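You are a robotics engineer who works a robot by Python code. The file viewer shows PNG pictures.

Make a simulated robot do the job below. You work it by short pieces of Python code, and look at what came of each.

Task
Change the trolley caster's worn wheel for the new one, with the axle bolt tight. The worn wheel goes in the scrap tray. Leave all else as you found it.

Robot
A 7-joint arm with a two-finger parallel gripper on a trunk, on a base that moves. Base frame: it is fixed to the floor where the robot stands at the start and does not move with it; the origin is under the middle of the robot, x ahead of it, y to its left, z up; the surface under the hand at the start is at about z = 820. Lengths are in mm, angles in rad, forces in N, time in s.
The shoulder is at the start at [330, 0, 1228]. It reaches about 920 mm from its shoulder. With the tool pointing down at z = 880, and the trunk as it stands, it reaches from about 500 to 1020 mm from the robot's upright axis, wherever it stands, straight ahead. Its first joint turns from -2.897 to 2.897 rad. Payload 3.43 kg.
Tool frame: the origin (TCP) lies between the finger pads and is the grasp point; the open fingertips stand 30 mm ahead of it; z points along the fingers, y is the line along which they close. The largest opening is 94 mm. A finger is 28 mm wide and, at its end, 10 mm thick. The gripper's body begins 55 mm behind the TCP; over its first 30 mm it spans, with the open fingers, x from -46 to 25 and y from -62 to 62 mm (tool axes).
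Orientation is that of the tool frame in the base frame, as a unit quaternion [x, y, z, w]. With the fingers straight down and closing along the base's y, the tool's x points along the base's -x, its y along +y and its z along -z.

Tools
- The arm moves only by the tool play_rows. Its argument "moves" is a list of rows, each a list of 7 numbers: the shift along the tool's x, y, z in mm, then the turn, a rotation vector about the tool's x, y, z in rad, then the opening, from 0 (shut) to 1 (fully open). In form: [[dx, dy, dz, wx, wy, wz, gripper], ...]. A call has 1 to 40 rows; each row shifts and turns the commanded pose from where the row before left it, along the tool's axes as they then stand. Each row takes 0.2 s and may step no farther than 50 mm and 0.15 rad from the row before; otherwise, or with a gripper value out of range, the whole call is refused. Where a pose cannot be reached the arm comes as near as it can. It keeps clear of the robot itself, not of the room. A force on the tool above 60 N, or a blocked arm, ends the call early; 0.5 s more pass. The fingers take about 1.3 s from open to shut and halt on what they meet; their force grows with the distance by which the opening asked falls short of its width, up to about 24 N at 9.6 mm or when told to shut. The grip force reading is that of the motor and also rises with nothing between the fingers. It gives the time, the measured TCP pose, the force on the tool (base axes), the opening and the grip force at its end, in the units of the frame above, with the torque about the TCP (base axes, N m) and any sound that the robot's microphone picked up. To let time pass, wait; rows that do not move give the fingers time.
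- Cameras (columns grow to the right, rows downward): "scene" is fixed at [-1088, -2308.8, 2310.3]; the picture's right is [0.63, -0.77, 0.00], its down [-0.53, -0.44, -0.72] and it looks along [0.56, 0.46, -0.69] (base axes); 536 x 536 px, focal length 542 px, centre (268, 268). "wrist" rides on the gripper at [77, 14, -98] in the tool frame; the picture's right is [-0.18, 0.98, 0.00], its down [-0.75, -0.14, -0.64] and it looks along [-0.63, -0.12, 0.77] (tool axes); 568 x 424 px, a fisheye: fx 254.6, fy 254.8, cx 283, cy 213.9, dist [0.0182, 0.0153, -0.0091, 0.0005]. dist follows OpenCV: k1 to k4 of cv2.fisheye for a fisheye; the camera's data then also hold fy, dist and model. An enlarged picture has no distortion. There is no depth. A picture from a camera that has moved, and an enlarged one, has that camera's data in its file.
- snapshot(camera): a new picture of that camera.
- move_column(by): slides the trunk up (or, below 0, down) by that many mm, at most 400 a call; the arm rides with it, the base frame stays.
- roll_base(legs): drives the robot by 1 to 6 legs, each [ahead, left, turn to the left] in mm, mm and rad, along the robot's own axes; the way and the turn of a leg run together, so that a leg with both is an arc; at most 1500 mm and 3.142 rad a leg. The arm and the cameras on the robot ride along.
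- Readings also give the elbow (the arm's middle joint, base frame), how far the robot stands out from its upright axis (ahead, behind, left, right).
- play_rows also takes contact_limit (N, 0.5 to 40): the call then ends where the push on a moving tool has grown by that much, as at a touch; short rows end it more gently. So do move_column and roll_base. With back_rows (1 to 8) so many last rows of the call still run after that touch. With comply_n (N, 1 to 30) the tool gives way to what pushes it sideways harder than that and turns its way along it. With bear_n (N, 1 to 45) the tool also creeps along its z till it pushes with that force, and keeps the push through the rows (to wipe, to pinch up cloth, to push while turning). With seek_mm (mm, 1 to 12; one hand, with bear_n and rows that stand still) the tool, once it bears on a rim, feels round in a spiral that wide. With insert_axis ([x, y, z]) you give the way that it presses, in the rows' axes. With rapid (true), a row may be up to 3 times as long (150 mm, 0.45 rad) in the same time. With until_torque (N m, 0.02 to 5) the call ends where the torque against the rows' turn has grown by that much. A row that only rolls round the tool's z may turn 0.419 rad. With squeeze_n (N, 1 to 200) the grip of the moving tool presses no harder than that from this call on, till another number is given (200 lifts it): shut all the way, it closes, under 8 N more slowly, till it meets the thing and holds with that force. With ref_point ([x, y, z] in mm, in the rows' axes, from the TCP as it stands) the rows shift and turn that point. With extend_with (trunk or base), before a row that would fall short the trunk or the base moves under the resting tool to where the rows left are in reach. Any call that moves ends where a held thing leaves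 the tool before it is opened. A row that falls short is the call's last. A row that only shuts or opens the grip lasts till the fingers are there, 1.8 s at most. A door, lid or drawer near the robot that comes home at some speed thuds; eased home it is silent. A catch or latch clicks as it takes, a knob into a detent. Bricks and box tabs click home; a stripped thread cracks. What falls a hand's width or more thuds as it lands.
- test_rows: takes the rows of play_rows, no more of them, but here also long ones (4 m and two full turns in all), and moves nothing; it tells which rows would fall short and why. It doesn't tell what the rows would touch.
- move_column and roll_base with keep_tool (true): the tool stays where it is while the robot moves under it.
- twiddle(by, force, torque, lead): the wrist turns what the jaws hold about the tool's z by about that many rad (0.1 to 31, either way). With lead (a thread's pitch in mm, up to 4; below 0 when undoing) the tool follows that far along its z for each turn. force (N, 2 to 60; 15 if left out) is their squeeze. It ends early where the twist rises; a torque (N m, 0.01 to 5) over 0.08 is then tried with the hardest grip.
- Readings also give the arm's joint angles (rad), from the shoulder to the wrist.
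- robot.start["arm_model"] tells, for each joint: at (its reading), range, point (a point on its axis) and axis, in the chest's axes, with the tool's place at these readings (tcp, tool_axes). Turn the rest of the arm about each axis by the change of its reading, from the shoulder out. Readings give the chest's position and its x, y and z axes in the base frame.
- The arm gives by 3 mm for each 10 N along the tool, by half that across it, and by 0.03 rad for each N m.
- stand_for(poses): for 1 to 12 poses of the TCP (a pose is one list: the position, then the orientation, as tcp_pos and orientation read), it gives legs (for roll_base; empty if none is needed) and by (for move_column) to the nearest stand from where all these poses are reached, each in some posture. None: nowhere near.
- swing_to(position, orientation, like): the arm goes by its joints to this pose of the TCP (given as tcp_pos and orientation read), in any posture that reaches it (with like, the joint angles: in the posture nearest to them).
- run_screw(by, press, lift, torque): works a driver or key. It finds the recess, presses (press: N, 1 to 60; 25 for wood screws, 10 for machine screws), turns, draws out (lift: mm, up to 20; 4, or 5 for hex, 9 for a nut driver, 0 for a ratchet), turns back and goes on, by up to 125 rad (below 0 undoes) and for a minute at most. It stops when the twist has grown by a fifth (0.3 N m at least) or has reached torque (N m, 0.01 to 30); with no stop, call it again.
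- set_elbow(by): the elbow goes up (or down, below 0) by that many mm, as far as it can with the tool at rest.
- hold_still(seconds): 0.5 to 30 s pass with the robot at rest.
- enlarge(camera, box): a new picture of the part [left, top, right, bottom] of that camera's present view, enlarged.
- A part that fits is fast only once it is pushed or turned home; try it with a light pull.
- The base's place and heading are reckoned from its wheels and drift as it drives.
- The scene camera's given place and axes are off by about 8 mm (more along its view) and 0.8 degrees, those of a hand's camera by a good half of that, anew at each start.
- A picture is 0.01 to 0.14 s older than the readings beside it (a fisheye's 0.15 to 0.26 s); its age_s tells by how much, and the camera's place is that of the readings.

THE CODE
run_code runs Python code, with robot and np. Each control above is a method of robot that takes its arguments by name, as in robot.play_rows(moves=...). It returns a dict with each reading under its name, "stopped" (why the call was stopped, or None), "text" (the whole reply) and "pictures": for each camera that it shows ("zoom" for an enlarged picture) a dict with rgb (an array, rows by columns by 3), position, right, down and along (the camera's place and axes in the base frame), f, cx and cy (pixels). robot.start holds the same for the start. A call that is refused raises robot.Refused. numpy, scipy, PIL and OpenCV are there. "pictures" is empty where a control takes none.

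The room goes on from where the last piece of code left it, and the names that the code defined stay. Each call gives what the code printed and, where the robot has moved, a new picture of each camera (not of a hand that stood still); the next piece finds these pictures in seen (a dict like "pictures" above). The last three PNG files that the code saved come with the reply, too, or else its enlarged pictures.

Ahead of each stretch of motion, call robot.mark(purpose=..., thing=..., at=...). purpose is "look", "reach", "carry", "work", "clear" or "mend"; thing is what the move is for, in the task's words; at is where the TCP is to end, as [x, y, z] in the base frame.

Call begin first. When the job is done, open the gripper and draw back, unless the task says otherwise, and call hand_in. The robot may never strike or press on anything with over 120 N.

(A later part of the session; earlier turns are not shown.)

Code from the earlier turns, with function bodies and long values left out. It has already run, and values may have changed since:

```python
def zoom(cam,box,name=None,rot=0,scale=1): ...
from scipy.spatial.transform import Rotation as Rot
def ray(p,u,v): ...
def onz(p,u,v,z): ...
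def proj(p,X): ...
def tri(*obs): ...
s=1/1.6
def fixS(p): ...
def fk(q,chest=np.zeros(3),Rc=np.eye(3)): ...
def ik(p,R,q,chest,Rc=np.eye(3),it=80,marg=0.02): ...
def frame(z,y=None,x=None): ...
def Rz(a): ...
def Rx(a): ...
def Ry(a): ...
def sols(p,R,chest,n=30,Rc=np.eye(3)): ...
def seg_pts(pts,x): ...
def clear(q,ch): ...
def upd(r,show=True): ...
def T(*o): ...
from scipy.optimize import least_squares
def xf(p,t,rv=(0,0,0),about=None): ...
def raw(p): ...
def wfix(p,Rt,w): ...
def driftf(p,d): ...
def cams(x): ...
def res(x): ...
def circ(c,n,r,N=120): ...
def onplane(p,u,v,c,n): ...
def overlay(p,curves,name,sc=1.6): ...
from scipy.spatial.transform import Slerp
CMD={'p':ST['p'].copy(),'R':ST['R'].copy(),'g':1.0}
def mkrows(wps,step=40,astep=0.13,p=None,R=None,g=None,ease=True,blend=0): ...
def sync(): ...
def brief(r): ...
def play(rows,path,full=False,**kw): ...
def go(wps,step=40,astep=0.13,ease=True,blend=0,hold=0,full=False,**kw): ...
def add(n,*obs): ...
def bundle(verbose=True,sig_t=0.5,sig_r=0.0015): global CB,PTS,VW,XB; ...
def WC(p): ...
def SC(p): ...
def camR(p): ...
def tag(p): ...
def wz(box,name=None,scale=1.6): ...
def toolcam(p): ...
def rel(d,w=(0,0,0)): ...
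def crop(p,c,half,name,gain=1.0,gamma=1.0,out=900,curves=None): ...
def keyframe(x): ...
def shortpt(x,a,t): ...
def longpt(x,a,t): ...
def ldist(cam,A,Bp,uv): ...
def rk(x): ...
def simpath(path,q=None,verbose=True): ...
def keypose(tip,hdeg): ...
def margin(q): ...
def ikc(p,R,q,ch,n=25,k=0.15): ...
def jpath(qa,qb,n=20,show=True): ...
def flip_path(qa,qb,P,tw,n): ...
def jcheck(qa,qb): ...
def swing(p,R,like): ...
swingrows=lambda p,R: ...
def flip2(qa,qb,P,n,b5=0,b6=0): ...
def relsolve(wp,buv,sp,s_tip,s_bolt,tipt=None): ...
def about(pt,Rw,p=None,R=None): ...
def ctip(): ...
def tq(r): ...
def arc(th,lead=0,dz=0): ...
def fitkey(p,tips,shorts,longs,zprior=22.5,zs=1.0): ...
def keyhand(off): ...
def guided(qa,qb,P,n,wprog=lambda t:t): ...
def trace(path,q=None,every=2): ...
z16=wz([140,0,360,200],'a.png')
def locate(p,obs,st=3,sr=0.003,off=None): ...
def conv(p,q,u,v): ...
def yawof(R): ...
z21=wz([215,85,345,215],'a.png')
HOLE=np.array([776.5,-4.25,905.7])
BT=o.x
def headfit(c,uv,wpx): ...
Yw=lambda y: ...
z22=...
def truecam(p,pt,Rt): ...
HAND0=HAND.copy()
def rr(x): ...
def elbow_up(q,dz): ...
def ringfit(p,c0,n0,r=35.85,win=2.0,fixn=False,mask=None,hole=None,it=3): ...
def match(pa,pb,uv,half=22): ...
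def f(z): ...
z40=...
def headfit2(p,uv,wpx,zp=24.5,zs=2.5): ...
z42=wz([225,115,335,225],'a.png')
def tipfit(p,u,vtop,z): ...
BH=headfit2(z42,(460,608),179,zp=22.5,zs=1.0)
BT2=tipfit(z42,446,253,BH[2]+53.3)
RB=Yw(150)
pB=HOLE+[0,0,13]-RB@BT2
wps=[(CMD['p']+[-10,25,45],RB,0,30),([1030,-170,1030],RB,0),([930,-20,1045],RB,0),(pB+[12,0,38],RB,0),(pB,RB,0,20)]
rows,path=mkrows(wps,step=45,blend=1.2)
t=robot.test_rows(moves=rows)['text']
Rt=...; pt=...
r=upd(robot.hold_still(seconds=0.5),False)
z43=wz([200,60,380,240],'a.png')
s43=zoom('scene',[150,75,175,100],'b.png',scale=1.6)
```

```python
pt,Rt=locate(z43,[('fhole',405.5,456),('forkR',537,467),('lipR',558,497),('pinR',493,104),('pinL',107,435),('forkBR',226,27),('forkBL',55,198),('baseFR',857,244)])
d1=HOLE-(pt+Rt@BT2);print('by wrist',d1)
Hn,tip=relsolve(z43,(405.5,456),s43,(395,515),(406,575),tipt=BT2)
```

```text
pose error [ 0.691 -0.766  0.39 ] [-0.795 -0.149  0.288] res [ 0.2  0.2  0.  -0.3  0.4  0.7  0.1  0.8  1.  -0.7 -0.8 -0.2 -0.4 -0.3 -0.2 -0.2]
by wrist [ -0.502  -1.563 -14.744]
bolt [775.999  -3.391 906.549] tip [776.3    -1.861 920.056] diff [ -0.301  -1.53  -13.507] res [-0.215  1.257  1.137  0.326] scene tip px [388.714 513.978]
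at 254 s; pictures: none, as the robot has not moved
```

```python
robot.mark(purpose='work',thing='axle bolt',at=[776.5,-4.3,941])
tip=CMD['p']+CMD['R']@BT2
p,R=about(tip,Rot.from_rotvec([-0.0145,0.016,0]).as_matrix());p=p+[-0.4,-1.55,0]
r=go([(p+[0,0,-9],R,0,3),(p+[0,0,-20],R,0,2),(p+[0,0,-50],R,0,4),(p+[0,0,-58],R,0,1.5)],ease=False,contact_limit=4)
r=upd(robot.hold_still(seconds=0.5),False);brief(r)
z44=wz([225,115,335,225],'a.png');s44=zoom('scene',[150,80,175,105],'b.png',scale=1.6)
```

```text
t 255.9 tcp [778.1, -4.9, 980.7] F [-0.6, -0.2, 1.1] T [0.0, 0.0, 0.0] w 12.0 gf 24.0 | stop: stopped in row 7: the force on the tool changed by as much as was asked; the commanded pose now lies on the row's line, as far along as the tool got
   q [-1.881, 1.356, 2.197, 2.283, 2.149, 1.274, -0.035] elbow [468.4, 79.1, 1304.6] dp [ 0.804  1.1   44.604] dR [ 0.001 -0.004 -0.002] {}
t 256.4 tcp [778.1, -4.9, 980.7] F [-0.1, -0.1, 1.7] T [-0.02, 0.01, -0.01] w 12.0 gf 24.2 | stop: None
   q [-1.881, 1.356, 2.197, 2.283, 2.149, 1.274, -0.035] elbow [468.4, 79.1, 1304.6] dp [0. 0. 0.] dR [0.    0.    0.002] {'mean force': [-0.39, 0.04, 1.53]}
at 256 s; pictures: scene, wrist, a.png, b.png
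```

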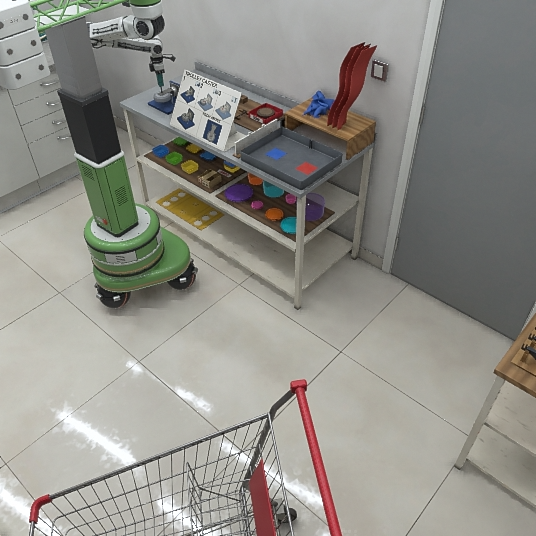

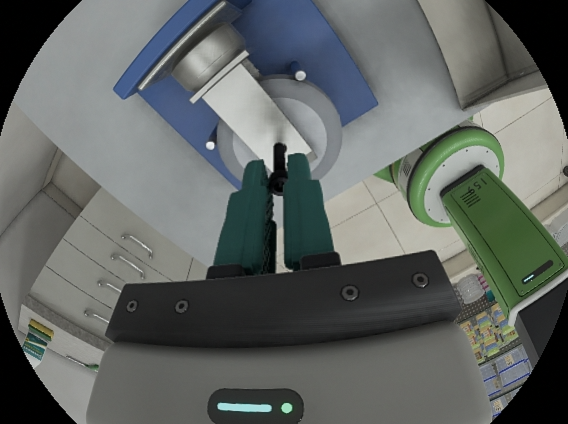

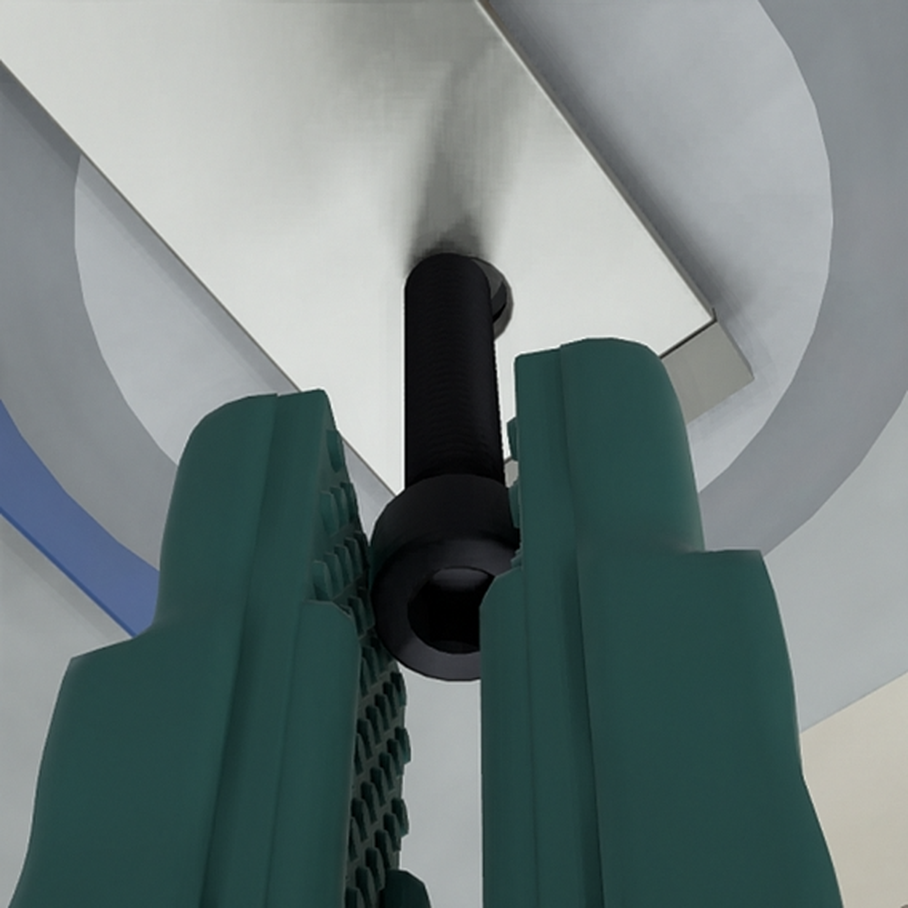

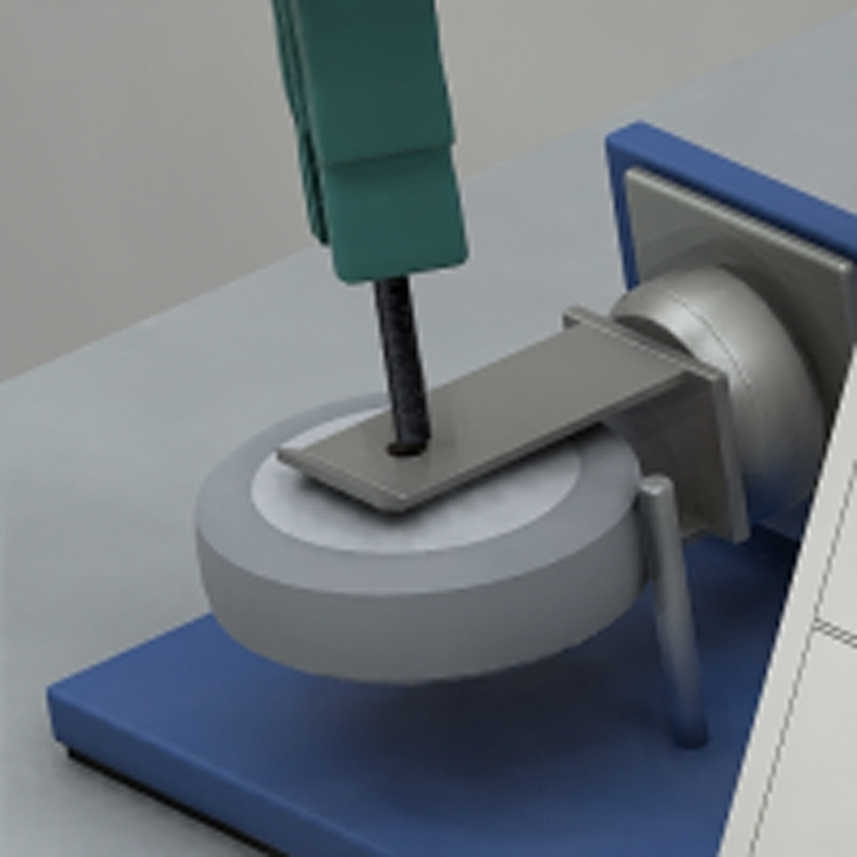

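```python
f=crop(z44,(460,295),55,'a.png',gain=1.3)
z44w=wz([160,45,400,235],'b.png')
print(conv(z44,z44w,716,320),conv(z44,z44w,756,378))
```

```text
[558.792 548.605] [574.212 570.96 ]
at 256 s; pictures: a.png, b.png
```

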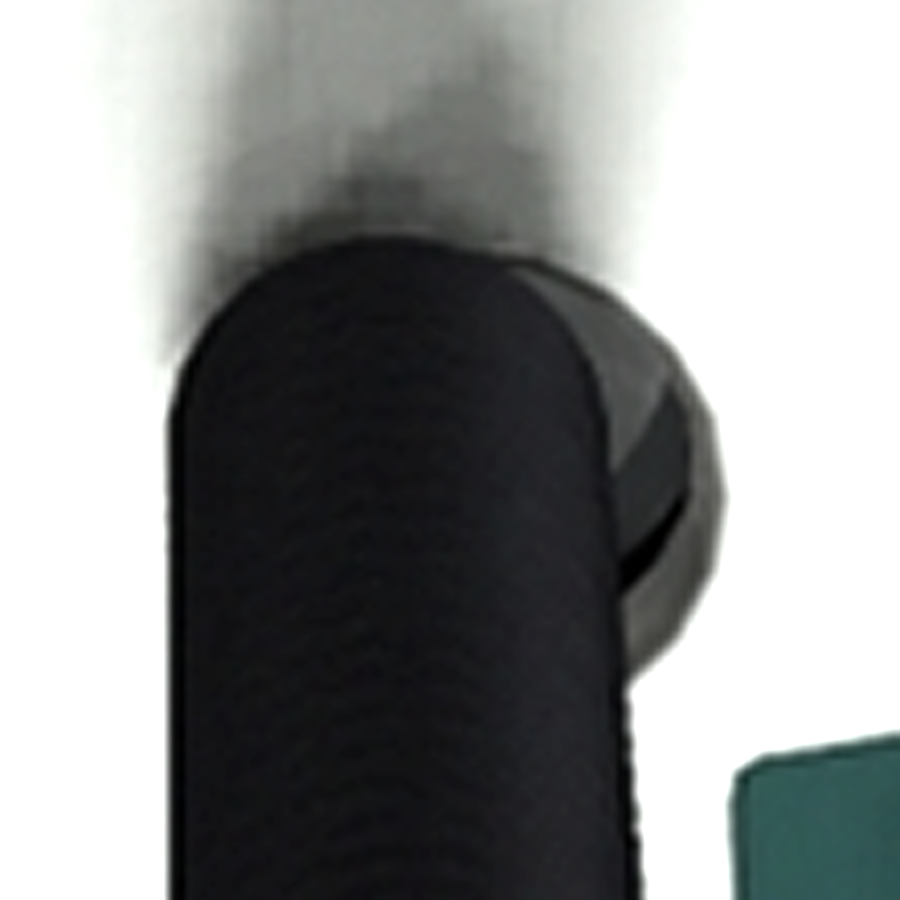

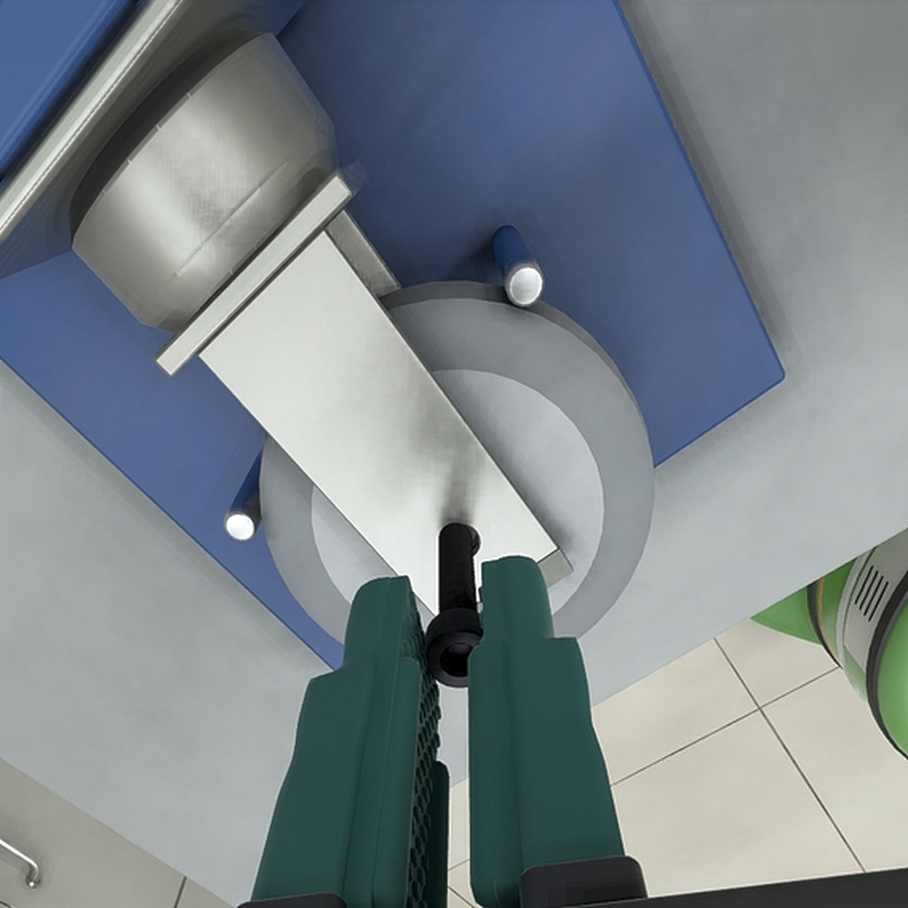

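```python
pt,Rt=locate(z44w,[('forkR',558.8,548.6),('lipR',574.2,571),('pinR',525,285),('pinL',239,525),('forkBR',325,231),('forkBL',199,355),('baseFR',784,377)])
BT3=tipfit(z44,448,253,BT2[2]);d=HOLE-(pt+Rt@BT3);print(d,Rt.T@d,BT3)
dd=0.5*(d+Rt@[-1.7,1.1,0]);dd[2]=0;print(dd)
robot.mark(purpose='mend',thing='axle bolt',at=[776.5,-4.3,941])
p=CMD['p']+dd
r=go([(p+[0,0,0.8],None,0,3)],ease=False)
robot.mark(purpose='work',thing='axle bolt',at=[776.5,-4.3,941])
r=go([(p+[0,0,-7],None,0,1.5),(p+[0,0,-36],None,0,4),(p+[0,0,-44],None,0,1.5)],ease=False,contact_limit=4)
r=upd(robot.hold_still(seconds=0.5),False);brief(r)
z45=wz([225,115,335,225],'a.png');s45=zoom('scene',[150,80,175,105],'b.png',scale=1.6)
```

```text
pose error [ 0.851 -0.379 -0.286] [-0.369  0.385  0.057] res [-0.6 -0.4 -0.2  0.   0.2  0.5  1.   0.2 -0.1 -0.8 -0.4  0.3  0.3  0.3]
[-1.975 -0.119 -0.406] [-1.649  1.083  0.435] [-0.678 -0.937 75.394]
[-1.998 -0.111  0.   ]
t 257.1 tcp [777.5, -5.8, 981.3] F [0.7, -0.5, -0.3] T [0.0, -0.01, 0.0] w 12.0 gf 23.6 | stop: None
   q [-1.887, 1.358, 2.201, 2.288, 2.152, 1.274, -0.035] elbow [466.6, 80.6, 1305.3] dp [ 1.398 -0.789 -0.2  ] dR [ 0.002 -0.001  0.002] {}
t 261.1 tcp [775.7, -4.3, 941.2] F [1.7, 2.8, -1.6] T [0.1, -0.05, 0.02] w 12.0 gf 24.2 | stop: stopped in row 17: the force on the tool changed by as much as was asked; the commanded pose now lies on the row's line, as far along as the tool got
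   q [-1.874, 1.297, 2.272, 2.199, 2.227, 1.222, -0.019] elbow [472.6, 75.3, 1282.0] dp [-0.402  0.711  4.5  ] dR [ 0.003 -0.005  0.002] {}
t 261.6 tcp [775.7, -4.3, 941.2] F [3.3, 3.1, -2.1] T [0.07, -0.07, 0.01] w 12.0 gf 24.2 | stop: None
   q [-1.874, 1.297, 2.272, 2.199, 2.227, 1.222, -0.019] elbow [472.6, 75.3, 1282.0] dp [0. 0. 0.] dR [0. 0. 0.] {'mean force': [2.56, 2.27, -2.04]}
at 262 s; pictures: scene, wrist, a.png, b.png
```

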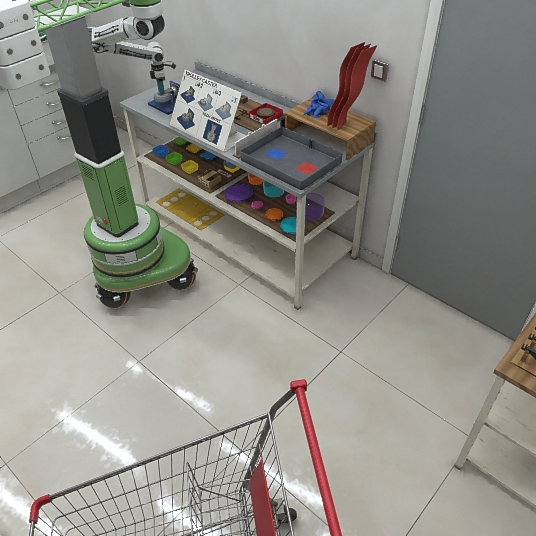

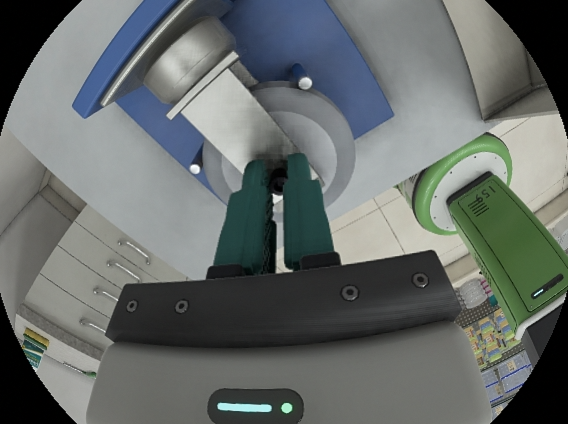

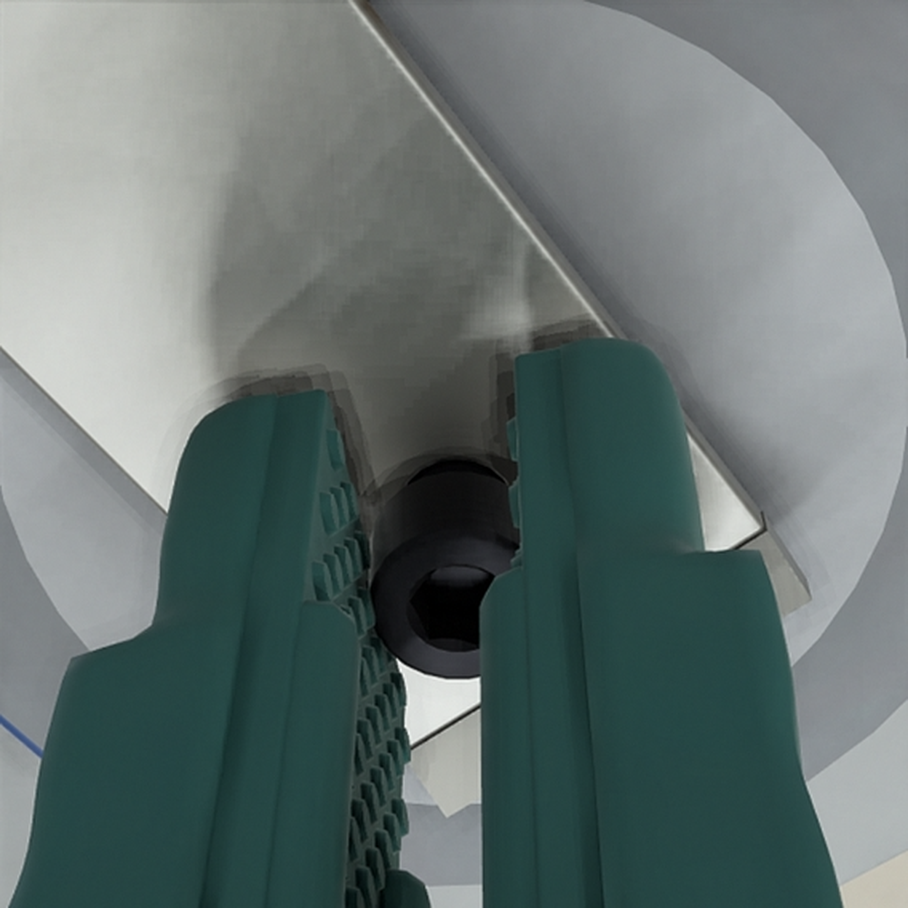

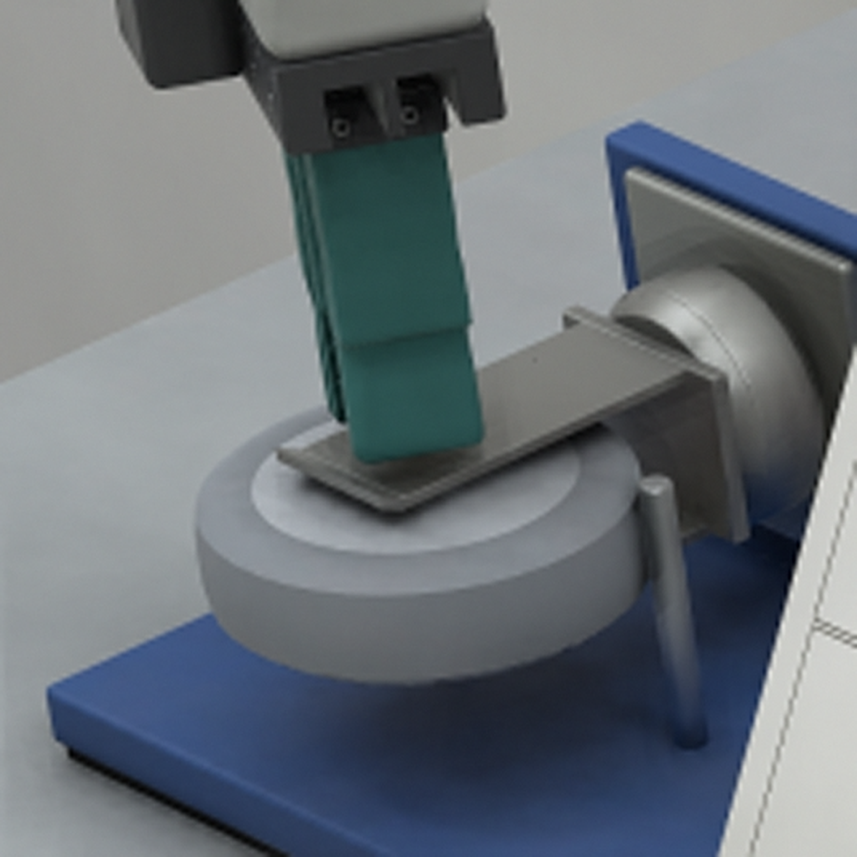

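```python
z45w=wz([160,45,400,235],'a.png')
print(conv(z45,z45w,763,528),conv(z45,z45w,809,597),conv(z45,z45w,411,750),conv(z45,z45w,448,815))
```

```text
[576.876 628.873] [594.604 655.469] [441.214 714.444] [455.474 739.498]
at 262 s; pictures: a.png
```

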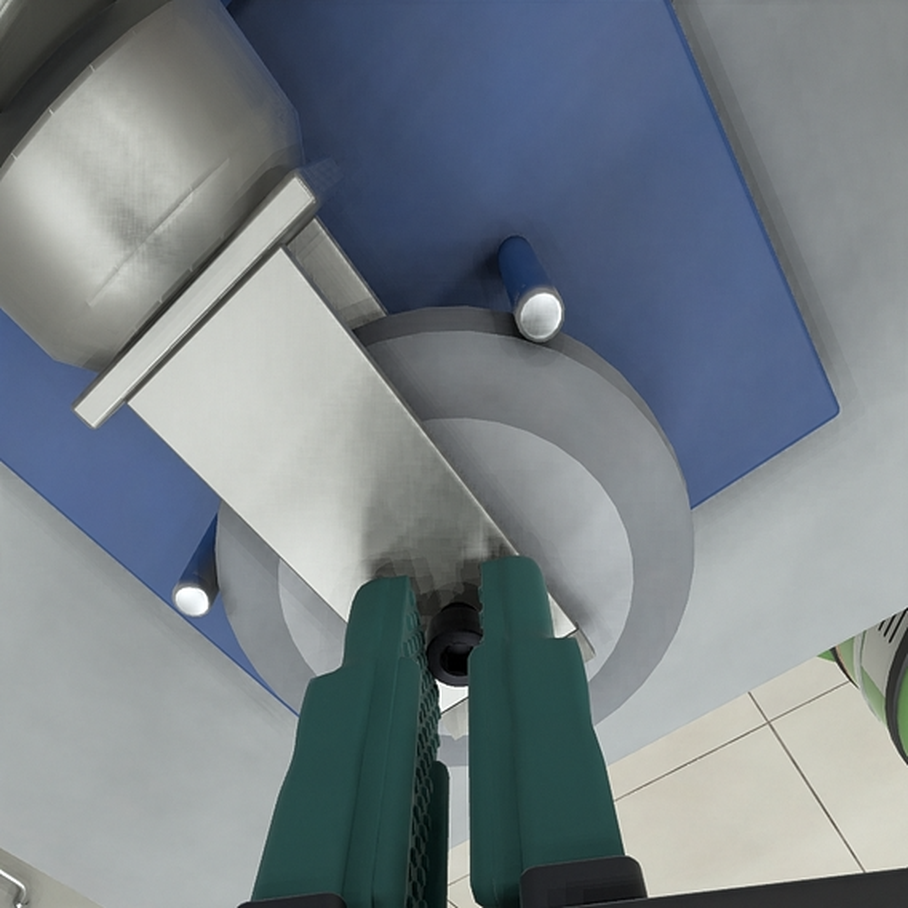

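```python
pt,Rt=locate(z45w,[('forkR',576.9,628.9),('lipR',594.6,655.5),('forkL',441.2,714.4),('lipL',455.5,739.5),('pinR',540,315),('pinL',191,600),('forkBR',282,247),('forkBL',127,404),('baseFR',839,414)])
Hh=pt+Rt@BH;print('hand',pt,'head',Hh,'z',Rt[:,2])
rv=np.cross(Rt[:,2],[0,0,-1.]);Rn_=Rot.from_rotvec(rv).as_matrix()@CMD['R']
tgt=np.array([776.5,-4.25,Hh[2]+25.3]);d=tgt-pt;print(d,rv)
# the hand is now pushed about 0.4 mm by the bolt; that springs back on opening
d=d+[0.3,0.3,-0.3]
r=go([(CMD['p'],None,0.22)],ease=False)
r=go([(CMD['p']+d,Rn_,0.22,2)],ease=False,hold=2)
z46=wz([225,115,335,225],'a.png')
```

```text
pose error [ 0.937 -0.133 -1.144] [-0.247 -0.304 -0.441] res [-0.1 -0.1  0.7  0.3 -1.7  0.5  0.3 -0.3  0.2  0.6  1.  -0.1  0.  -0.4 -0.2 -0.1 -0.2 -0.5]
hand [777.136  -3.733 940.256] head [775.925  -3.718 918.173] z [-0.012 -0.012 -1.   ]
[-0.636 -0.517  3.216] [ 0.012 -0.012  0.   ]
t 262.6 tcp [775.1, -4.0, 940.7] F [-0.5, 0.2, -0.1] T [-0.04, -0.01, 0.0] w 21.2 gf 0.0 | stop: None
   q [-1.873, 1.299, 2.269, 2.199, 2.215, 1.225, -0.016] elbow [472.7, 73.6, 1286.0] dp [-0.6  0.3 -0.5] dR [-0.008  0.01  -0.   ] {'mean force': [0.75, 0.71, -0.31]}
t 263.5 tcp [776.6, -4.9, 944.4] F [-0.1, -0.1, 0.5] T [0.02, 0.02, 0.01] w 21.2 gf 0.0 | stop: None
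   q [-1.88, 1.3, 2.274, 2.215, 2.243, 1.229, -0.031] elbow [469.4, 77.3, 1287.2] dp [ 1.236 -0.383  0.284] dR [-0.     0.008  0.   ] {'mean force': [-0.14, -0.1, 0.06]}
at 264 s; pictures: scene, wrist, a.png
```

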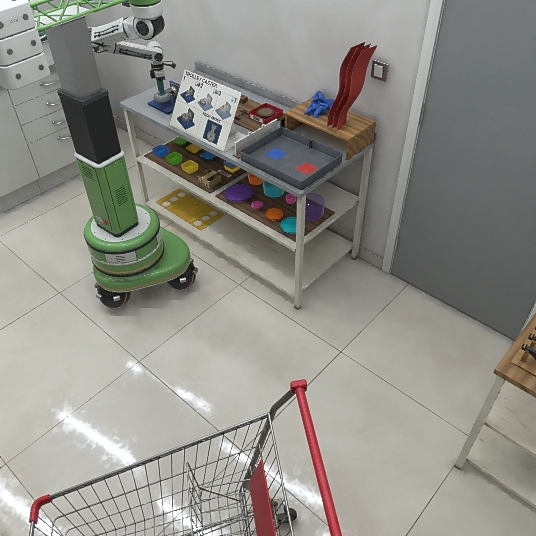

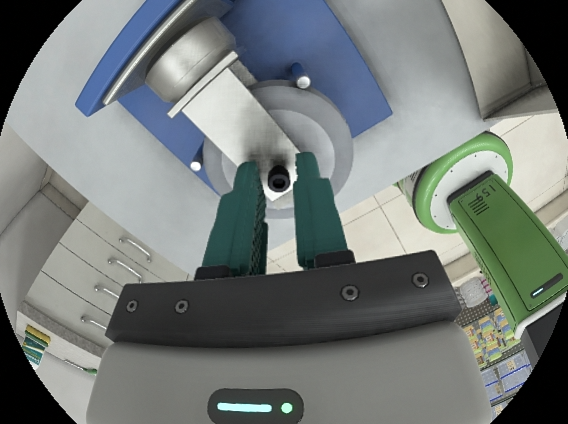

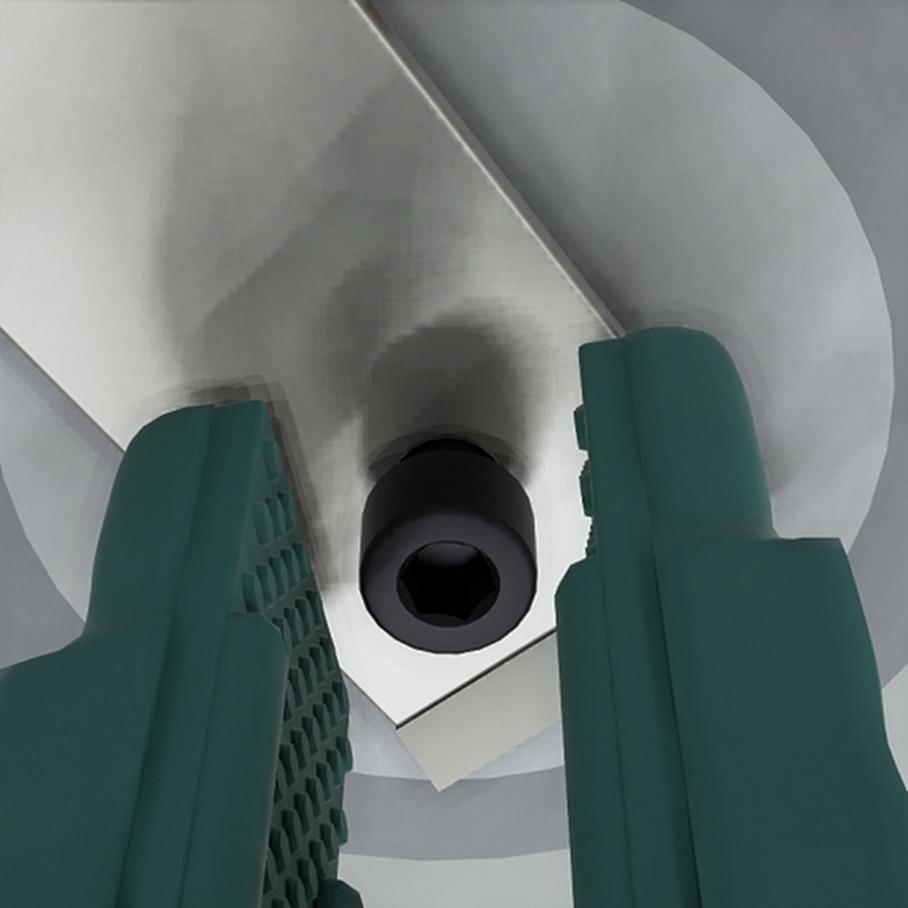

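```python
print(headfit2(z46,(449,583),176))
r=upd(robot.twiddle(by=12.6,force=15,lead=1.25,torque=0.15),True);sync()
z47=wz([225,115,335,225],'a.png');s47=zoom('scene',[150,80,175,105],'b.png',scale=1.6)
```

```text
[-0.638 -0.536 25.116]
clock: 311.9
tcp_pos: [775.5, -3.9, 942.3]
orientation: [0.961, -0.276, -0.001, 0.0]
ft_force: [0.5, 0.8, -0.2]
mean force: [-0.21, 0.3, -0.65]
ft_torque: [-0.03, -0.02, 0.02]
gripper_width: 21.2
grasp_force: 0.1
joint angles: [-1.78, 1.435, 2.37, 2.217, 2.229, 1.065, -0.11]
elbow: [501.6, 92.6, 1328.3]
trunk travel left (down, up): [-600.0, 10.0]
robot x, y, heading: [219.1, -267.4, 0.002]
stands out: [638.0, 450.0, 440.0, 325.0]
chest position: [549.3, -268.7, 1406.0]
chest axes: [[1.0, 0.0001, -0.0001], [-0.0001, 1.0, -0.0001], [0.0001, 0.0001, 1.0]]
fingers rolled: 12.601
strokes: 5
at 312 s; pictures: scene, wrist, a.png, b.png
```

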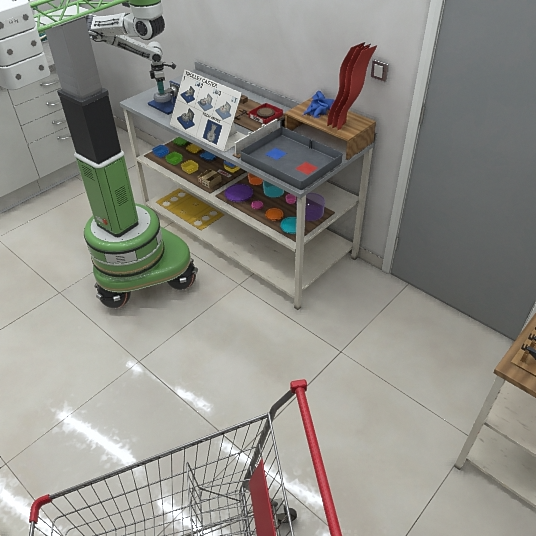

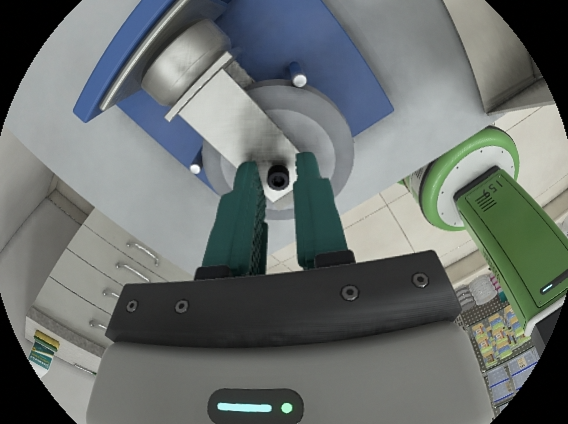

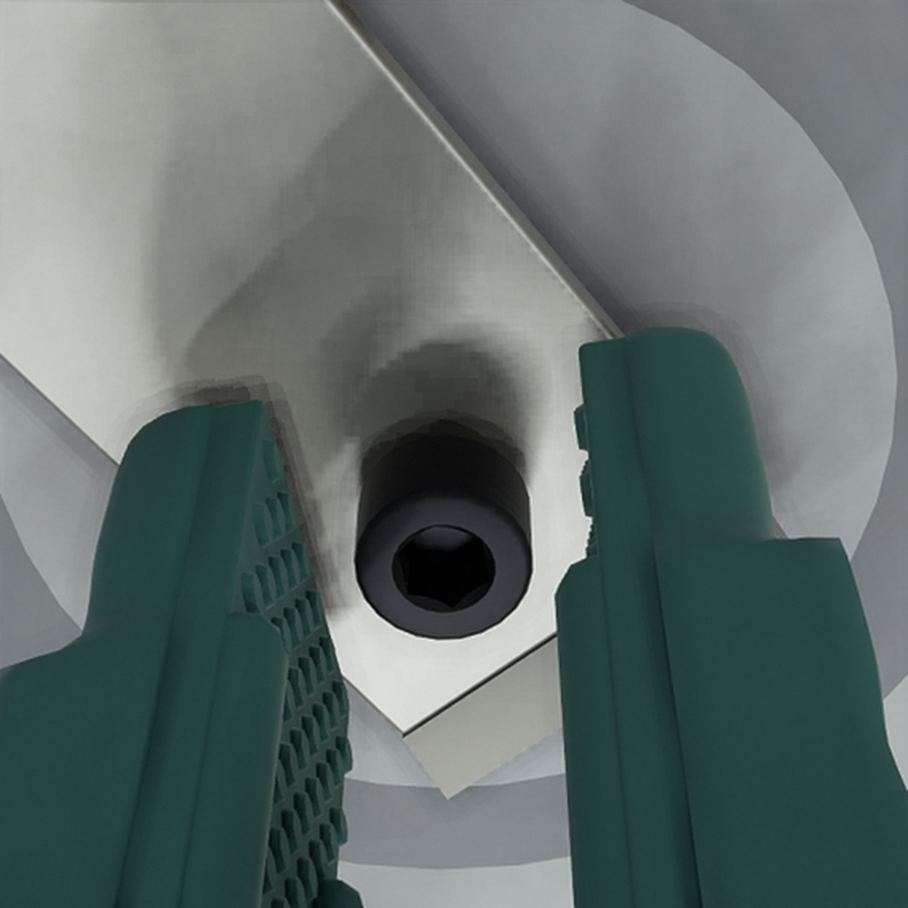

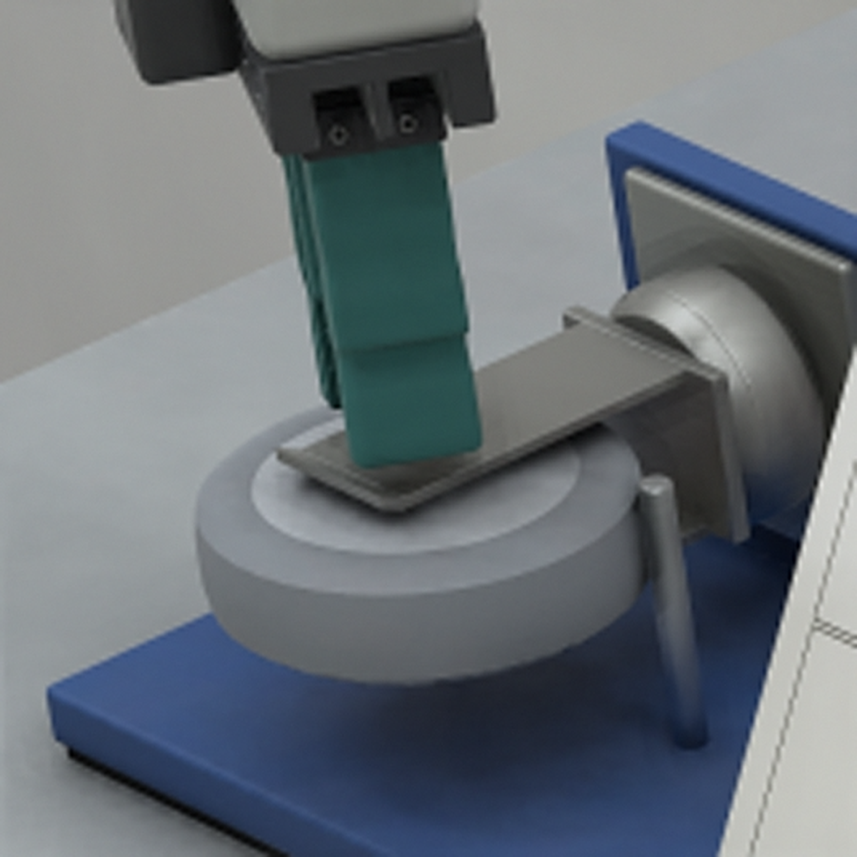

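```python
print(headfit2(z47,(444,567),176))
r=upd(robot.twiddle(by=20,force=15,lead=1.25,torque=0.15),True);sync()
z48=wz([225,115,335,225],'a.png');s48=zoom('scene',[150,80,175,105],'b.png',scale=1.6)
```

```text
[ 0.359 -0.724 25.826]
clock: 368.4
tcp_pos: [775.4, -4.5, 940.7]
orientation: [0.957, -0.29, 0.004, 0.003]
ft_force: [0.0, 0.4, 1.6]
mean force: [-0.26, -0.29, 0.21]
ft_torque: [0.01, 0.02, -0.02]
gripper_width: 18.9
grasp_force: 0.1
joint angles: [-1.768, 1.447, 2.384, 2.206, 2.227, 1.03, -0.087]
elbow: [506.4, 93.8, 1332.3]
trunk travel left (down, up): [-601.0, 9.0]
robot x, y, heading: [219.1, -267.4, 0.002]
stands out: [637.0, 450.0, 441.0, 325.0]
chest position: [549.3, -268.7, 1406.5]
chest axes: [[1.0, 0.0001, -0.0001], [-0.0001, 1.0, -0.0001], [0.0001, 0.0001, 1.0]]
fingers rolled: 12.392
strokes: 6
stopped: it turns too hard, or the strokes slip, at about 0.14 N m
at 368 s; pictures: scene, wrist, a.png, b.png
```

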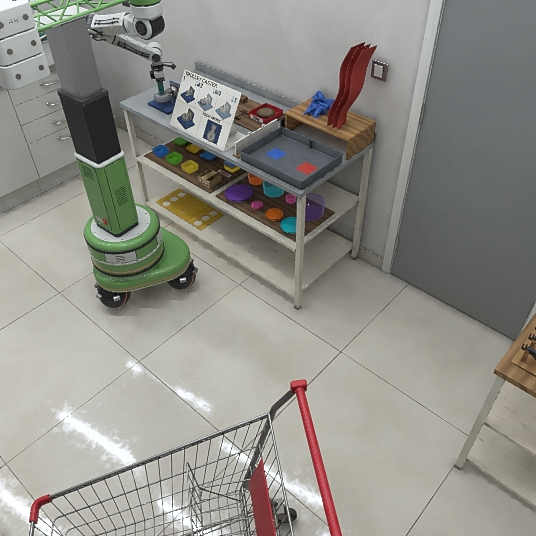

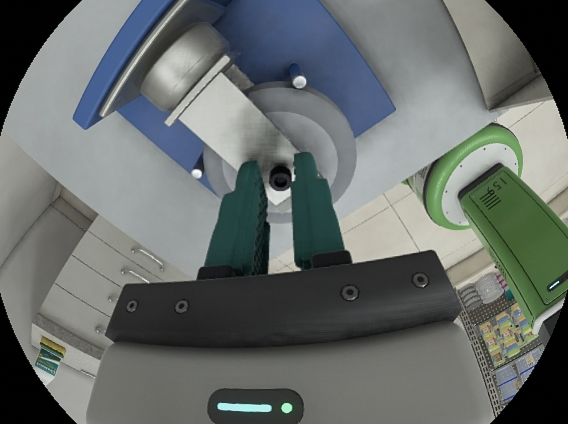

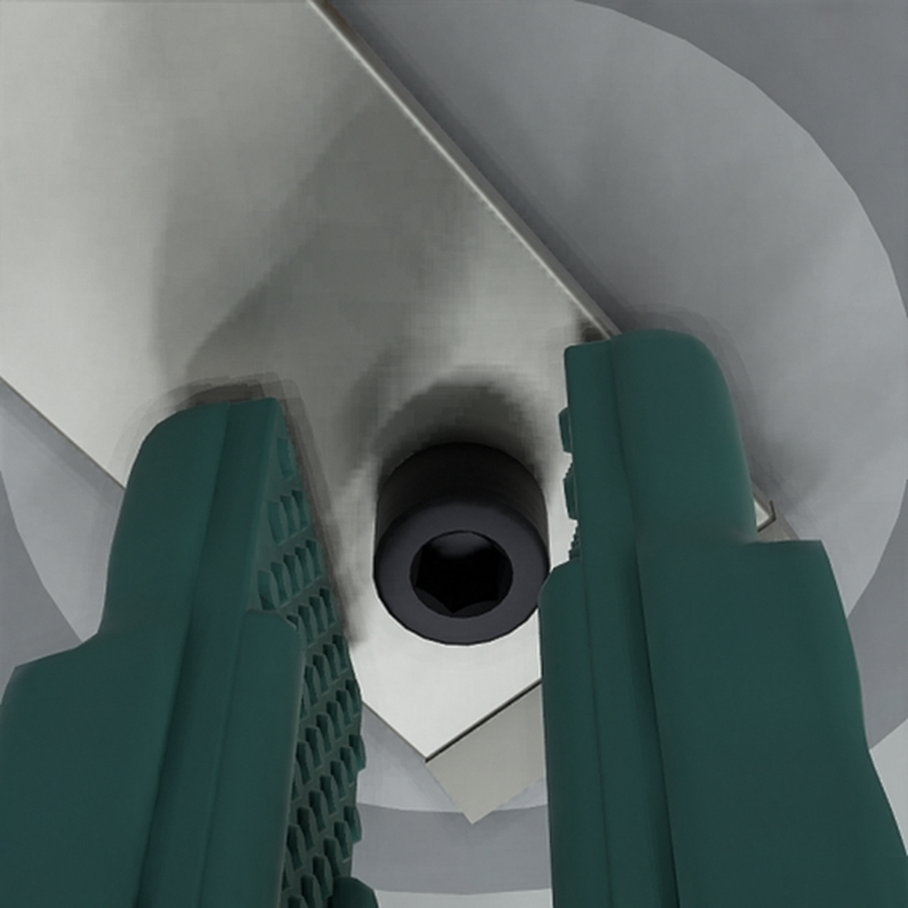

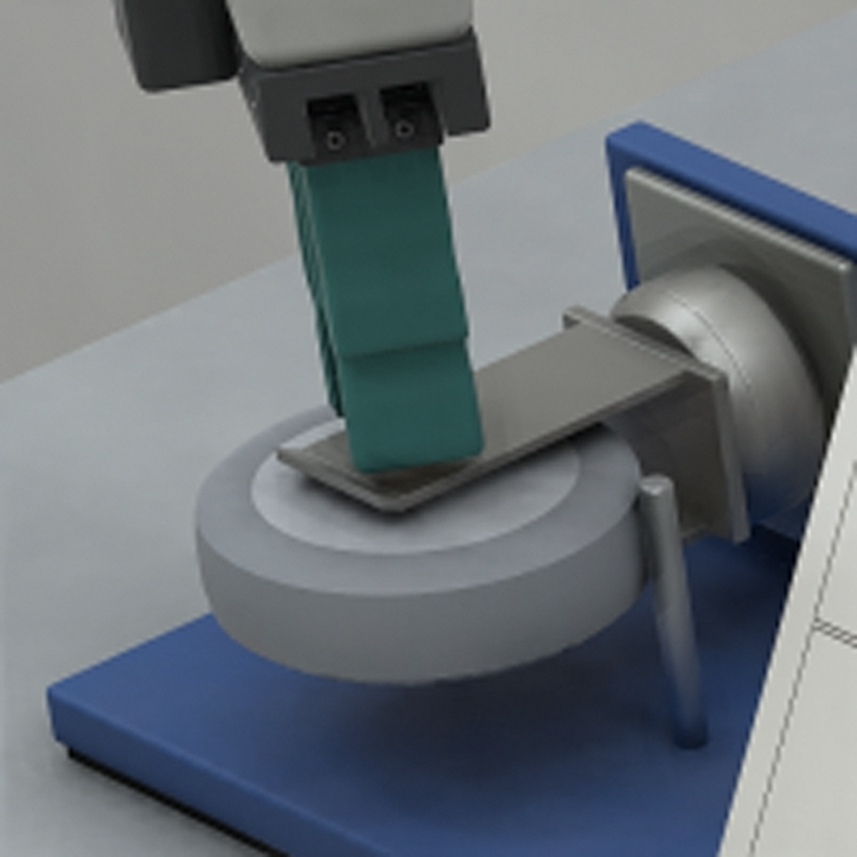

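```python
z48w=wz([160,45,400,235],'a.png')
f=crop(z48,(462,560),75,'b.png',gain=2.5)
print(conv(z48,z48w,426,761),conv(z48,z48w,471,823),conv(z48,z48w,773,517))
```

```text
[447.077 718.63 ] [464.42  742.528] [580.8   624.587]
at 368 s; pictures: a.png, b.png
```

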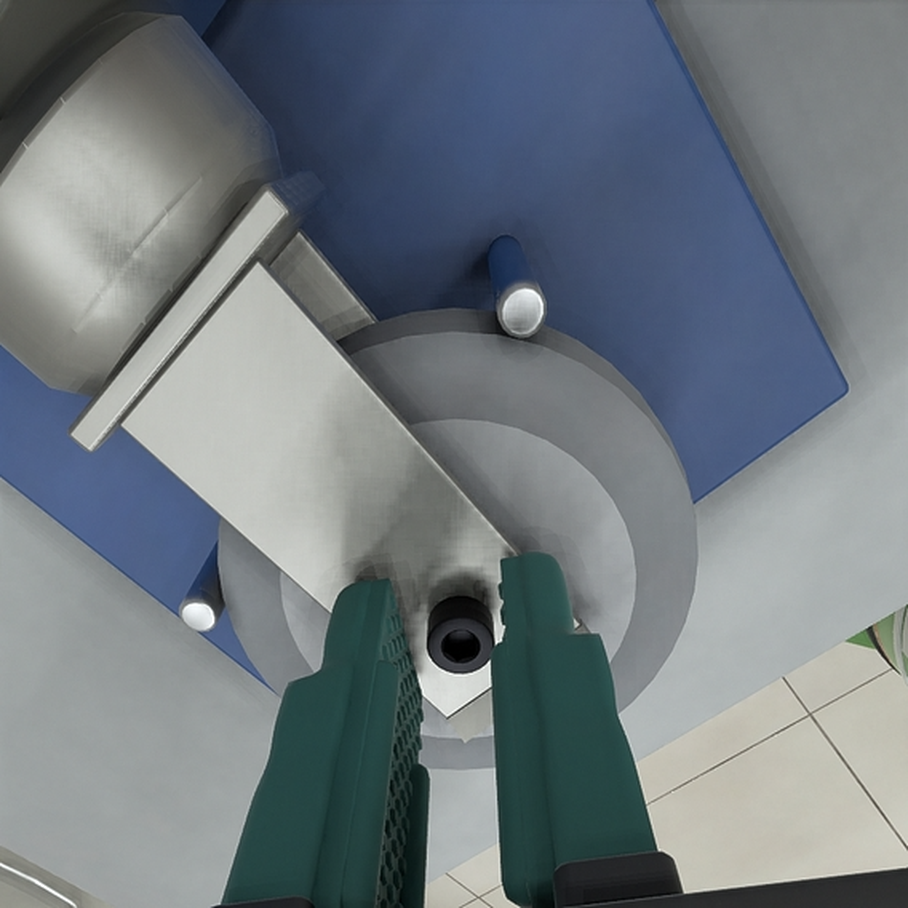

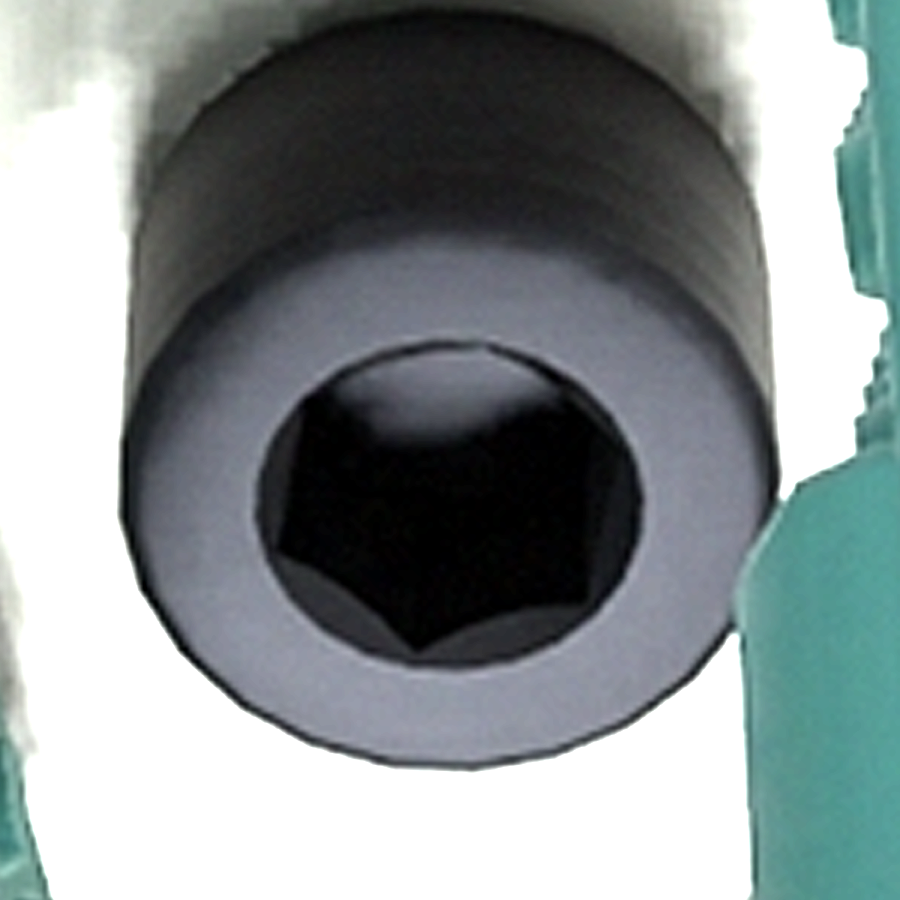

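```python
pt,Rt=locate(z48w,[('forkL',447.1,718.6),('lipL',464.4,742.5),('forkR',580.8,624.6),('pinR',522,310),('pinL',199,615),('forkBR',259,261),('forkBL',120,427),('baseFR',849,391)])
c=truecam(z48,pt,Rt);o,d=ray(c,*f(450,506));k=((HOLE[:2]-o[:2])@d[:2])/(d[:2]@d[:2]);X=o+k*d;print('head top',X,'was',PTS['bolt'])
c0=onz(c,*f(450,506),X[2])
A=[]
for v in ((276,553),(416,654),(588,602)):
    d=onz(c,*f(*v),X[2]-0.25)-c0;A.append(np.degrees(np.arctan2(d[1],d[0]))%60);print(np.linalg.norm(d[:2]),A[-1])
HEX=np.mean(A)
# where the key lies now (seen from the block a moment ago)
c40=truecam(z40,*locate(z40,[('blk2',497,287),('blk1',626,481),('blk4',223,503),('blk3',365,656)]))
c16=WC(z16);print('six',onz(c16,748*s,613*s,851),'end',onz(c16,757*s,744*s,851),'b',onz(c16,741*s,500*s,851),'tip',onz(c16,645*s,468*s,851),onz(c16,705*s,463*s,851))
```

```text
pose error [ 1.918 -0.942 -1.462] [-0.214  0.168 -1.016] res [-0.3  0.1  0.8 -0.4 -0.3  0.2  0.1  0.8  0.1  0.  -0.2 -0.3 -0.1 -0.6 -0.   0. ]
head top [776.525  -4.224 914.298] was [776.488  -4.253 913.657]
3.65546877814736 5.57109739445599
3.6886406100675115 4.976376942382174
3.6376576767493147 4.4226955327588655
pose error [-1.434 -0.258  1.315] [-0.306  0.272 -0.781] res [ 0.  -0.1  0.2  0.6 -0.  -0.2 -0.1 -0.2]
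six [ 949.568 -446.159  851.   ] end [ 904.027 -443.499  851.   ] b [ 981.936 -448.289  851.   ] tip [ 995.688 -418.703  851.   ] [ 993.346 -438.533  851.   ]
at 368 s; pictures: none, as the robot has not moved
```

```python
HAND=HAND0
RK=Rz(np.radians(-3.5))@frame([0,0.5,-0.866],x=[1,0,0]);kg=np.array([947.5,-445.3,847.6]);pre=kg-RK[:,2]*47
Rm=Slerp([0,1],Rot.from_matrix([CMD['R'],RK]))
wps=[(CMD['p']+[0,0,35],None,0.2,18),([830,-5,1015],Rm(0.12).as_matrix(),0.17),([955,-50,1020],Rm(0.3).as_matrix(),0.15),([970,-270,1010],Rm(0.7).as_matrix(),0.15),(pre+[0,-5,65],RK,0.15),(pre,RK,0.15,20)]
rows,path=mkrows(wps,step=45,blend=1.0);q=trace(path);t=robot.test_rows(moves=rows)['text'];print(t)
```

```text
[775.  -4. 950.] [ 0.01 -0.01 -1.  ] [-1.77  1.46  2.37  2.22  2.21  1.04 -0.09] 204 107 919
[798.  -5. 990.] [ 0.01  0.01 -1.  ] [-1.74  1.52  2.28  2.28  2.14  1.09 -0.14] 215 117 960
[ 872.  -20. 1017.] [ 0.03  0.09 -1.  ] [-1.56  1.51  2.16  2.22  2.1   1.2  -0.31] 214 117 985
[ 944.  -59. 1019.] [ 0.04  0.15 -0.99] [-1.34  1.46  2.09  2.11  2.09  1.29 -0.48] 215 110 987
[ 961. -138. 1016.] [ 0.05  0.23 -0.97] [-1.16  1.39  2.08  2.15  2.17  1.45 -0.79] 186 91 983
[ 967. -227. 1012.] [ 0.06  0.31 -0.95] [-0.93  1.31  2.06  2.14  2.19  1.63 -1.08] 172 103 978
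[ 965. -313.  998.] [ 0.05  0.39 -0.92] [-0.68  1.22  2.01  2.05  2.17  1.77 -1.32] 158 111 964
[ 955. -398.  974.] [ 0.04  0.45 -0.89] [-0.42  1.13  1.95  1.9   2.14  1.85 -1.49] 144 118 941
[ 947. -465.  948.] [ 0.03  0.5  -0.87] [-0.19  1.07  1.89  1.69  2.12  1.87 -1.59] 132 113 914
[ 946. -470.  910.] [ 0.03  0.5  -0.87] [-0.14  1.02  1.92  1.58  2.15  1.8  -1.56] 113 122 876
[ 946. -469.  888.] [ 0.03  0.5  -0.87] [-0.13  1.    1.95  1.52  2.17  1.75 -1.55] 103 132 855
every row is in reach
at 368 s; pictures: scene, wrist
```

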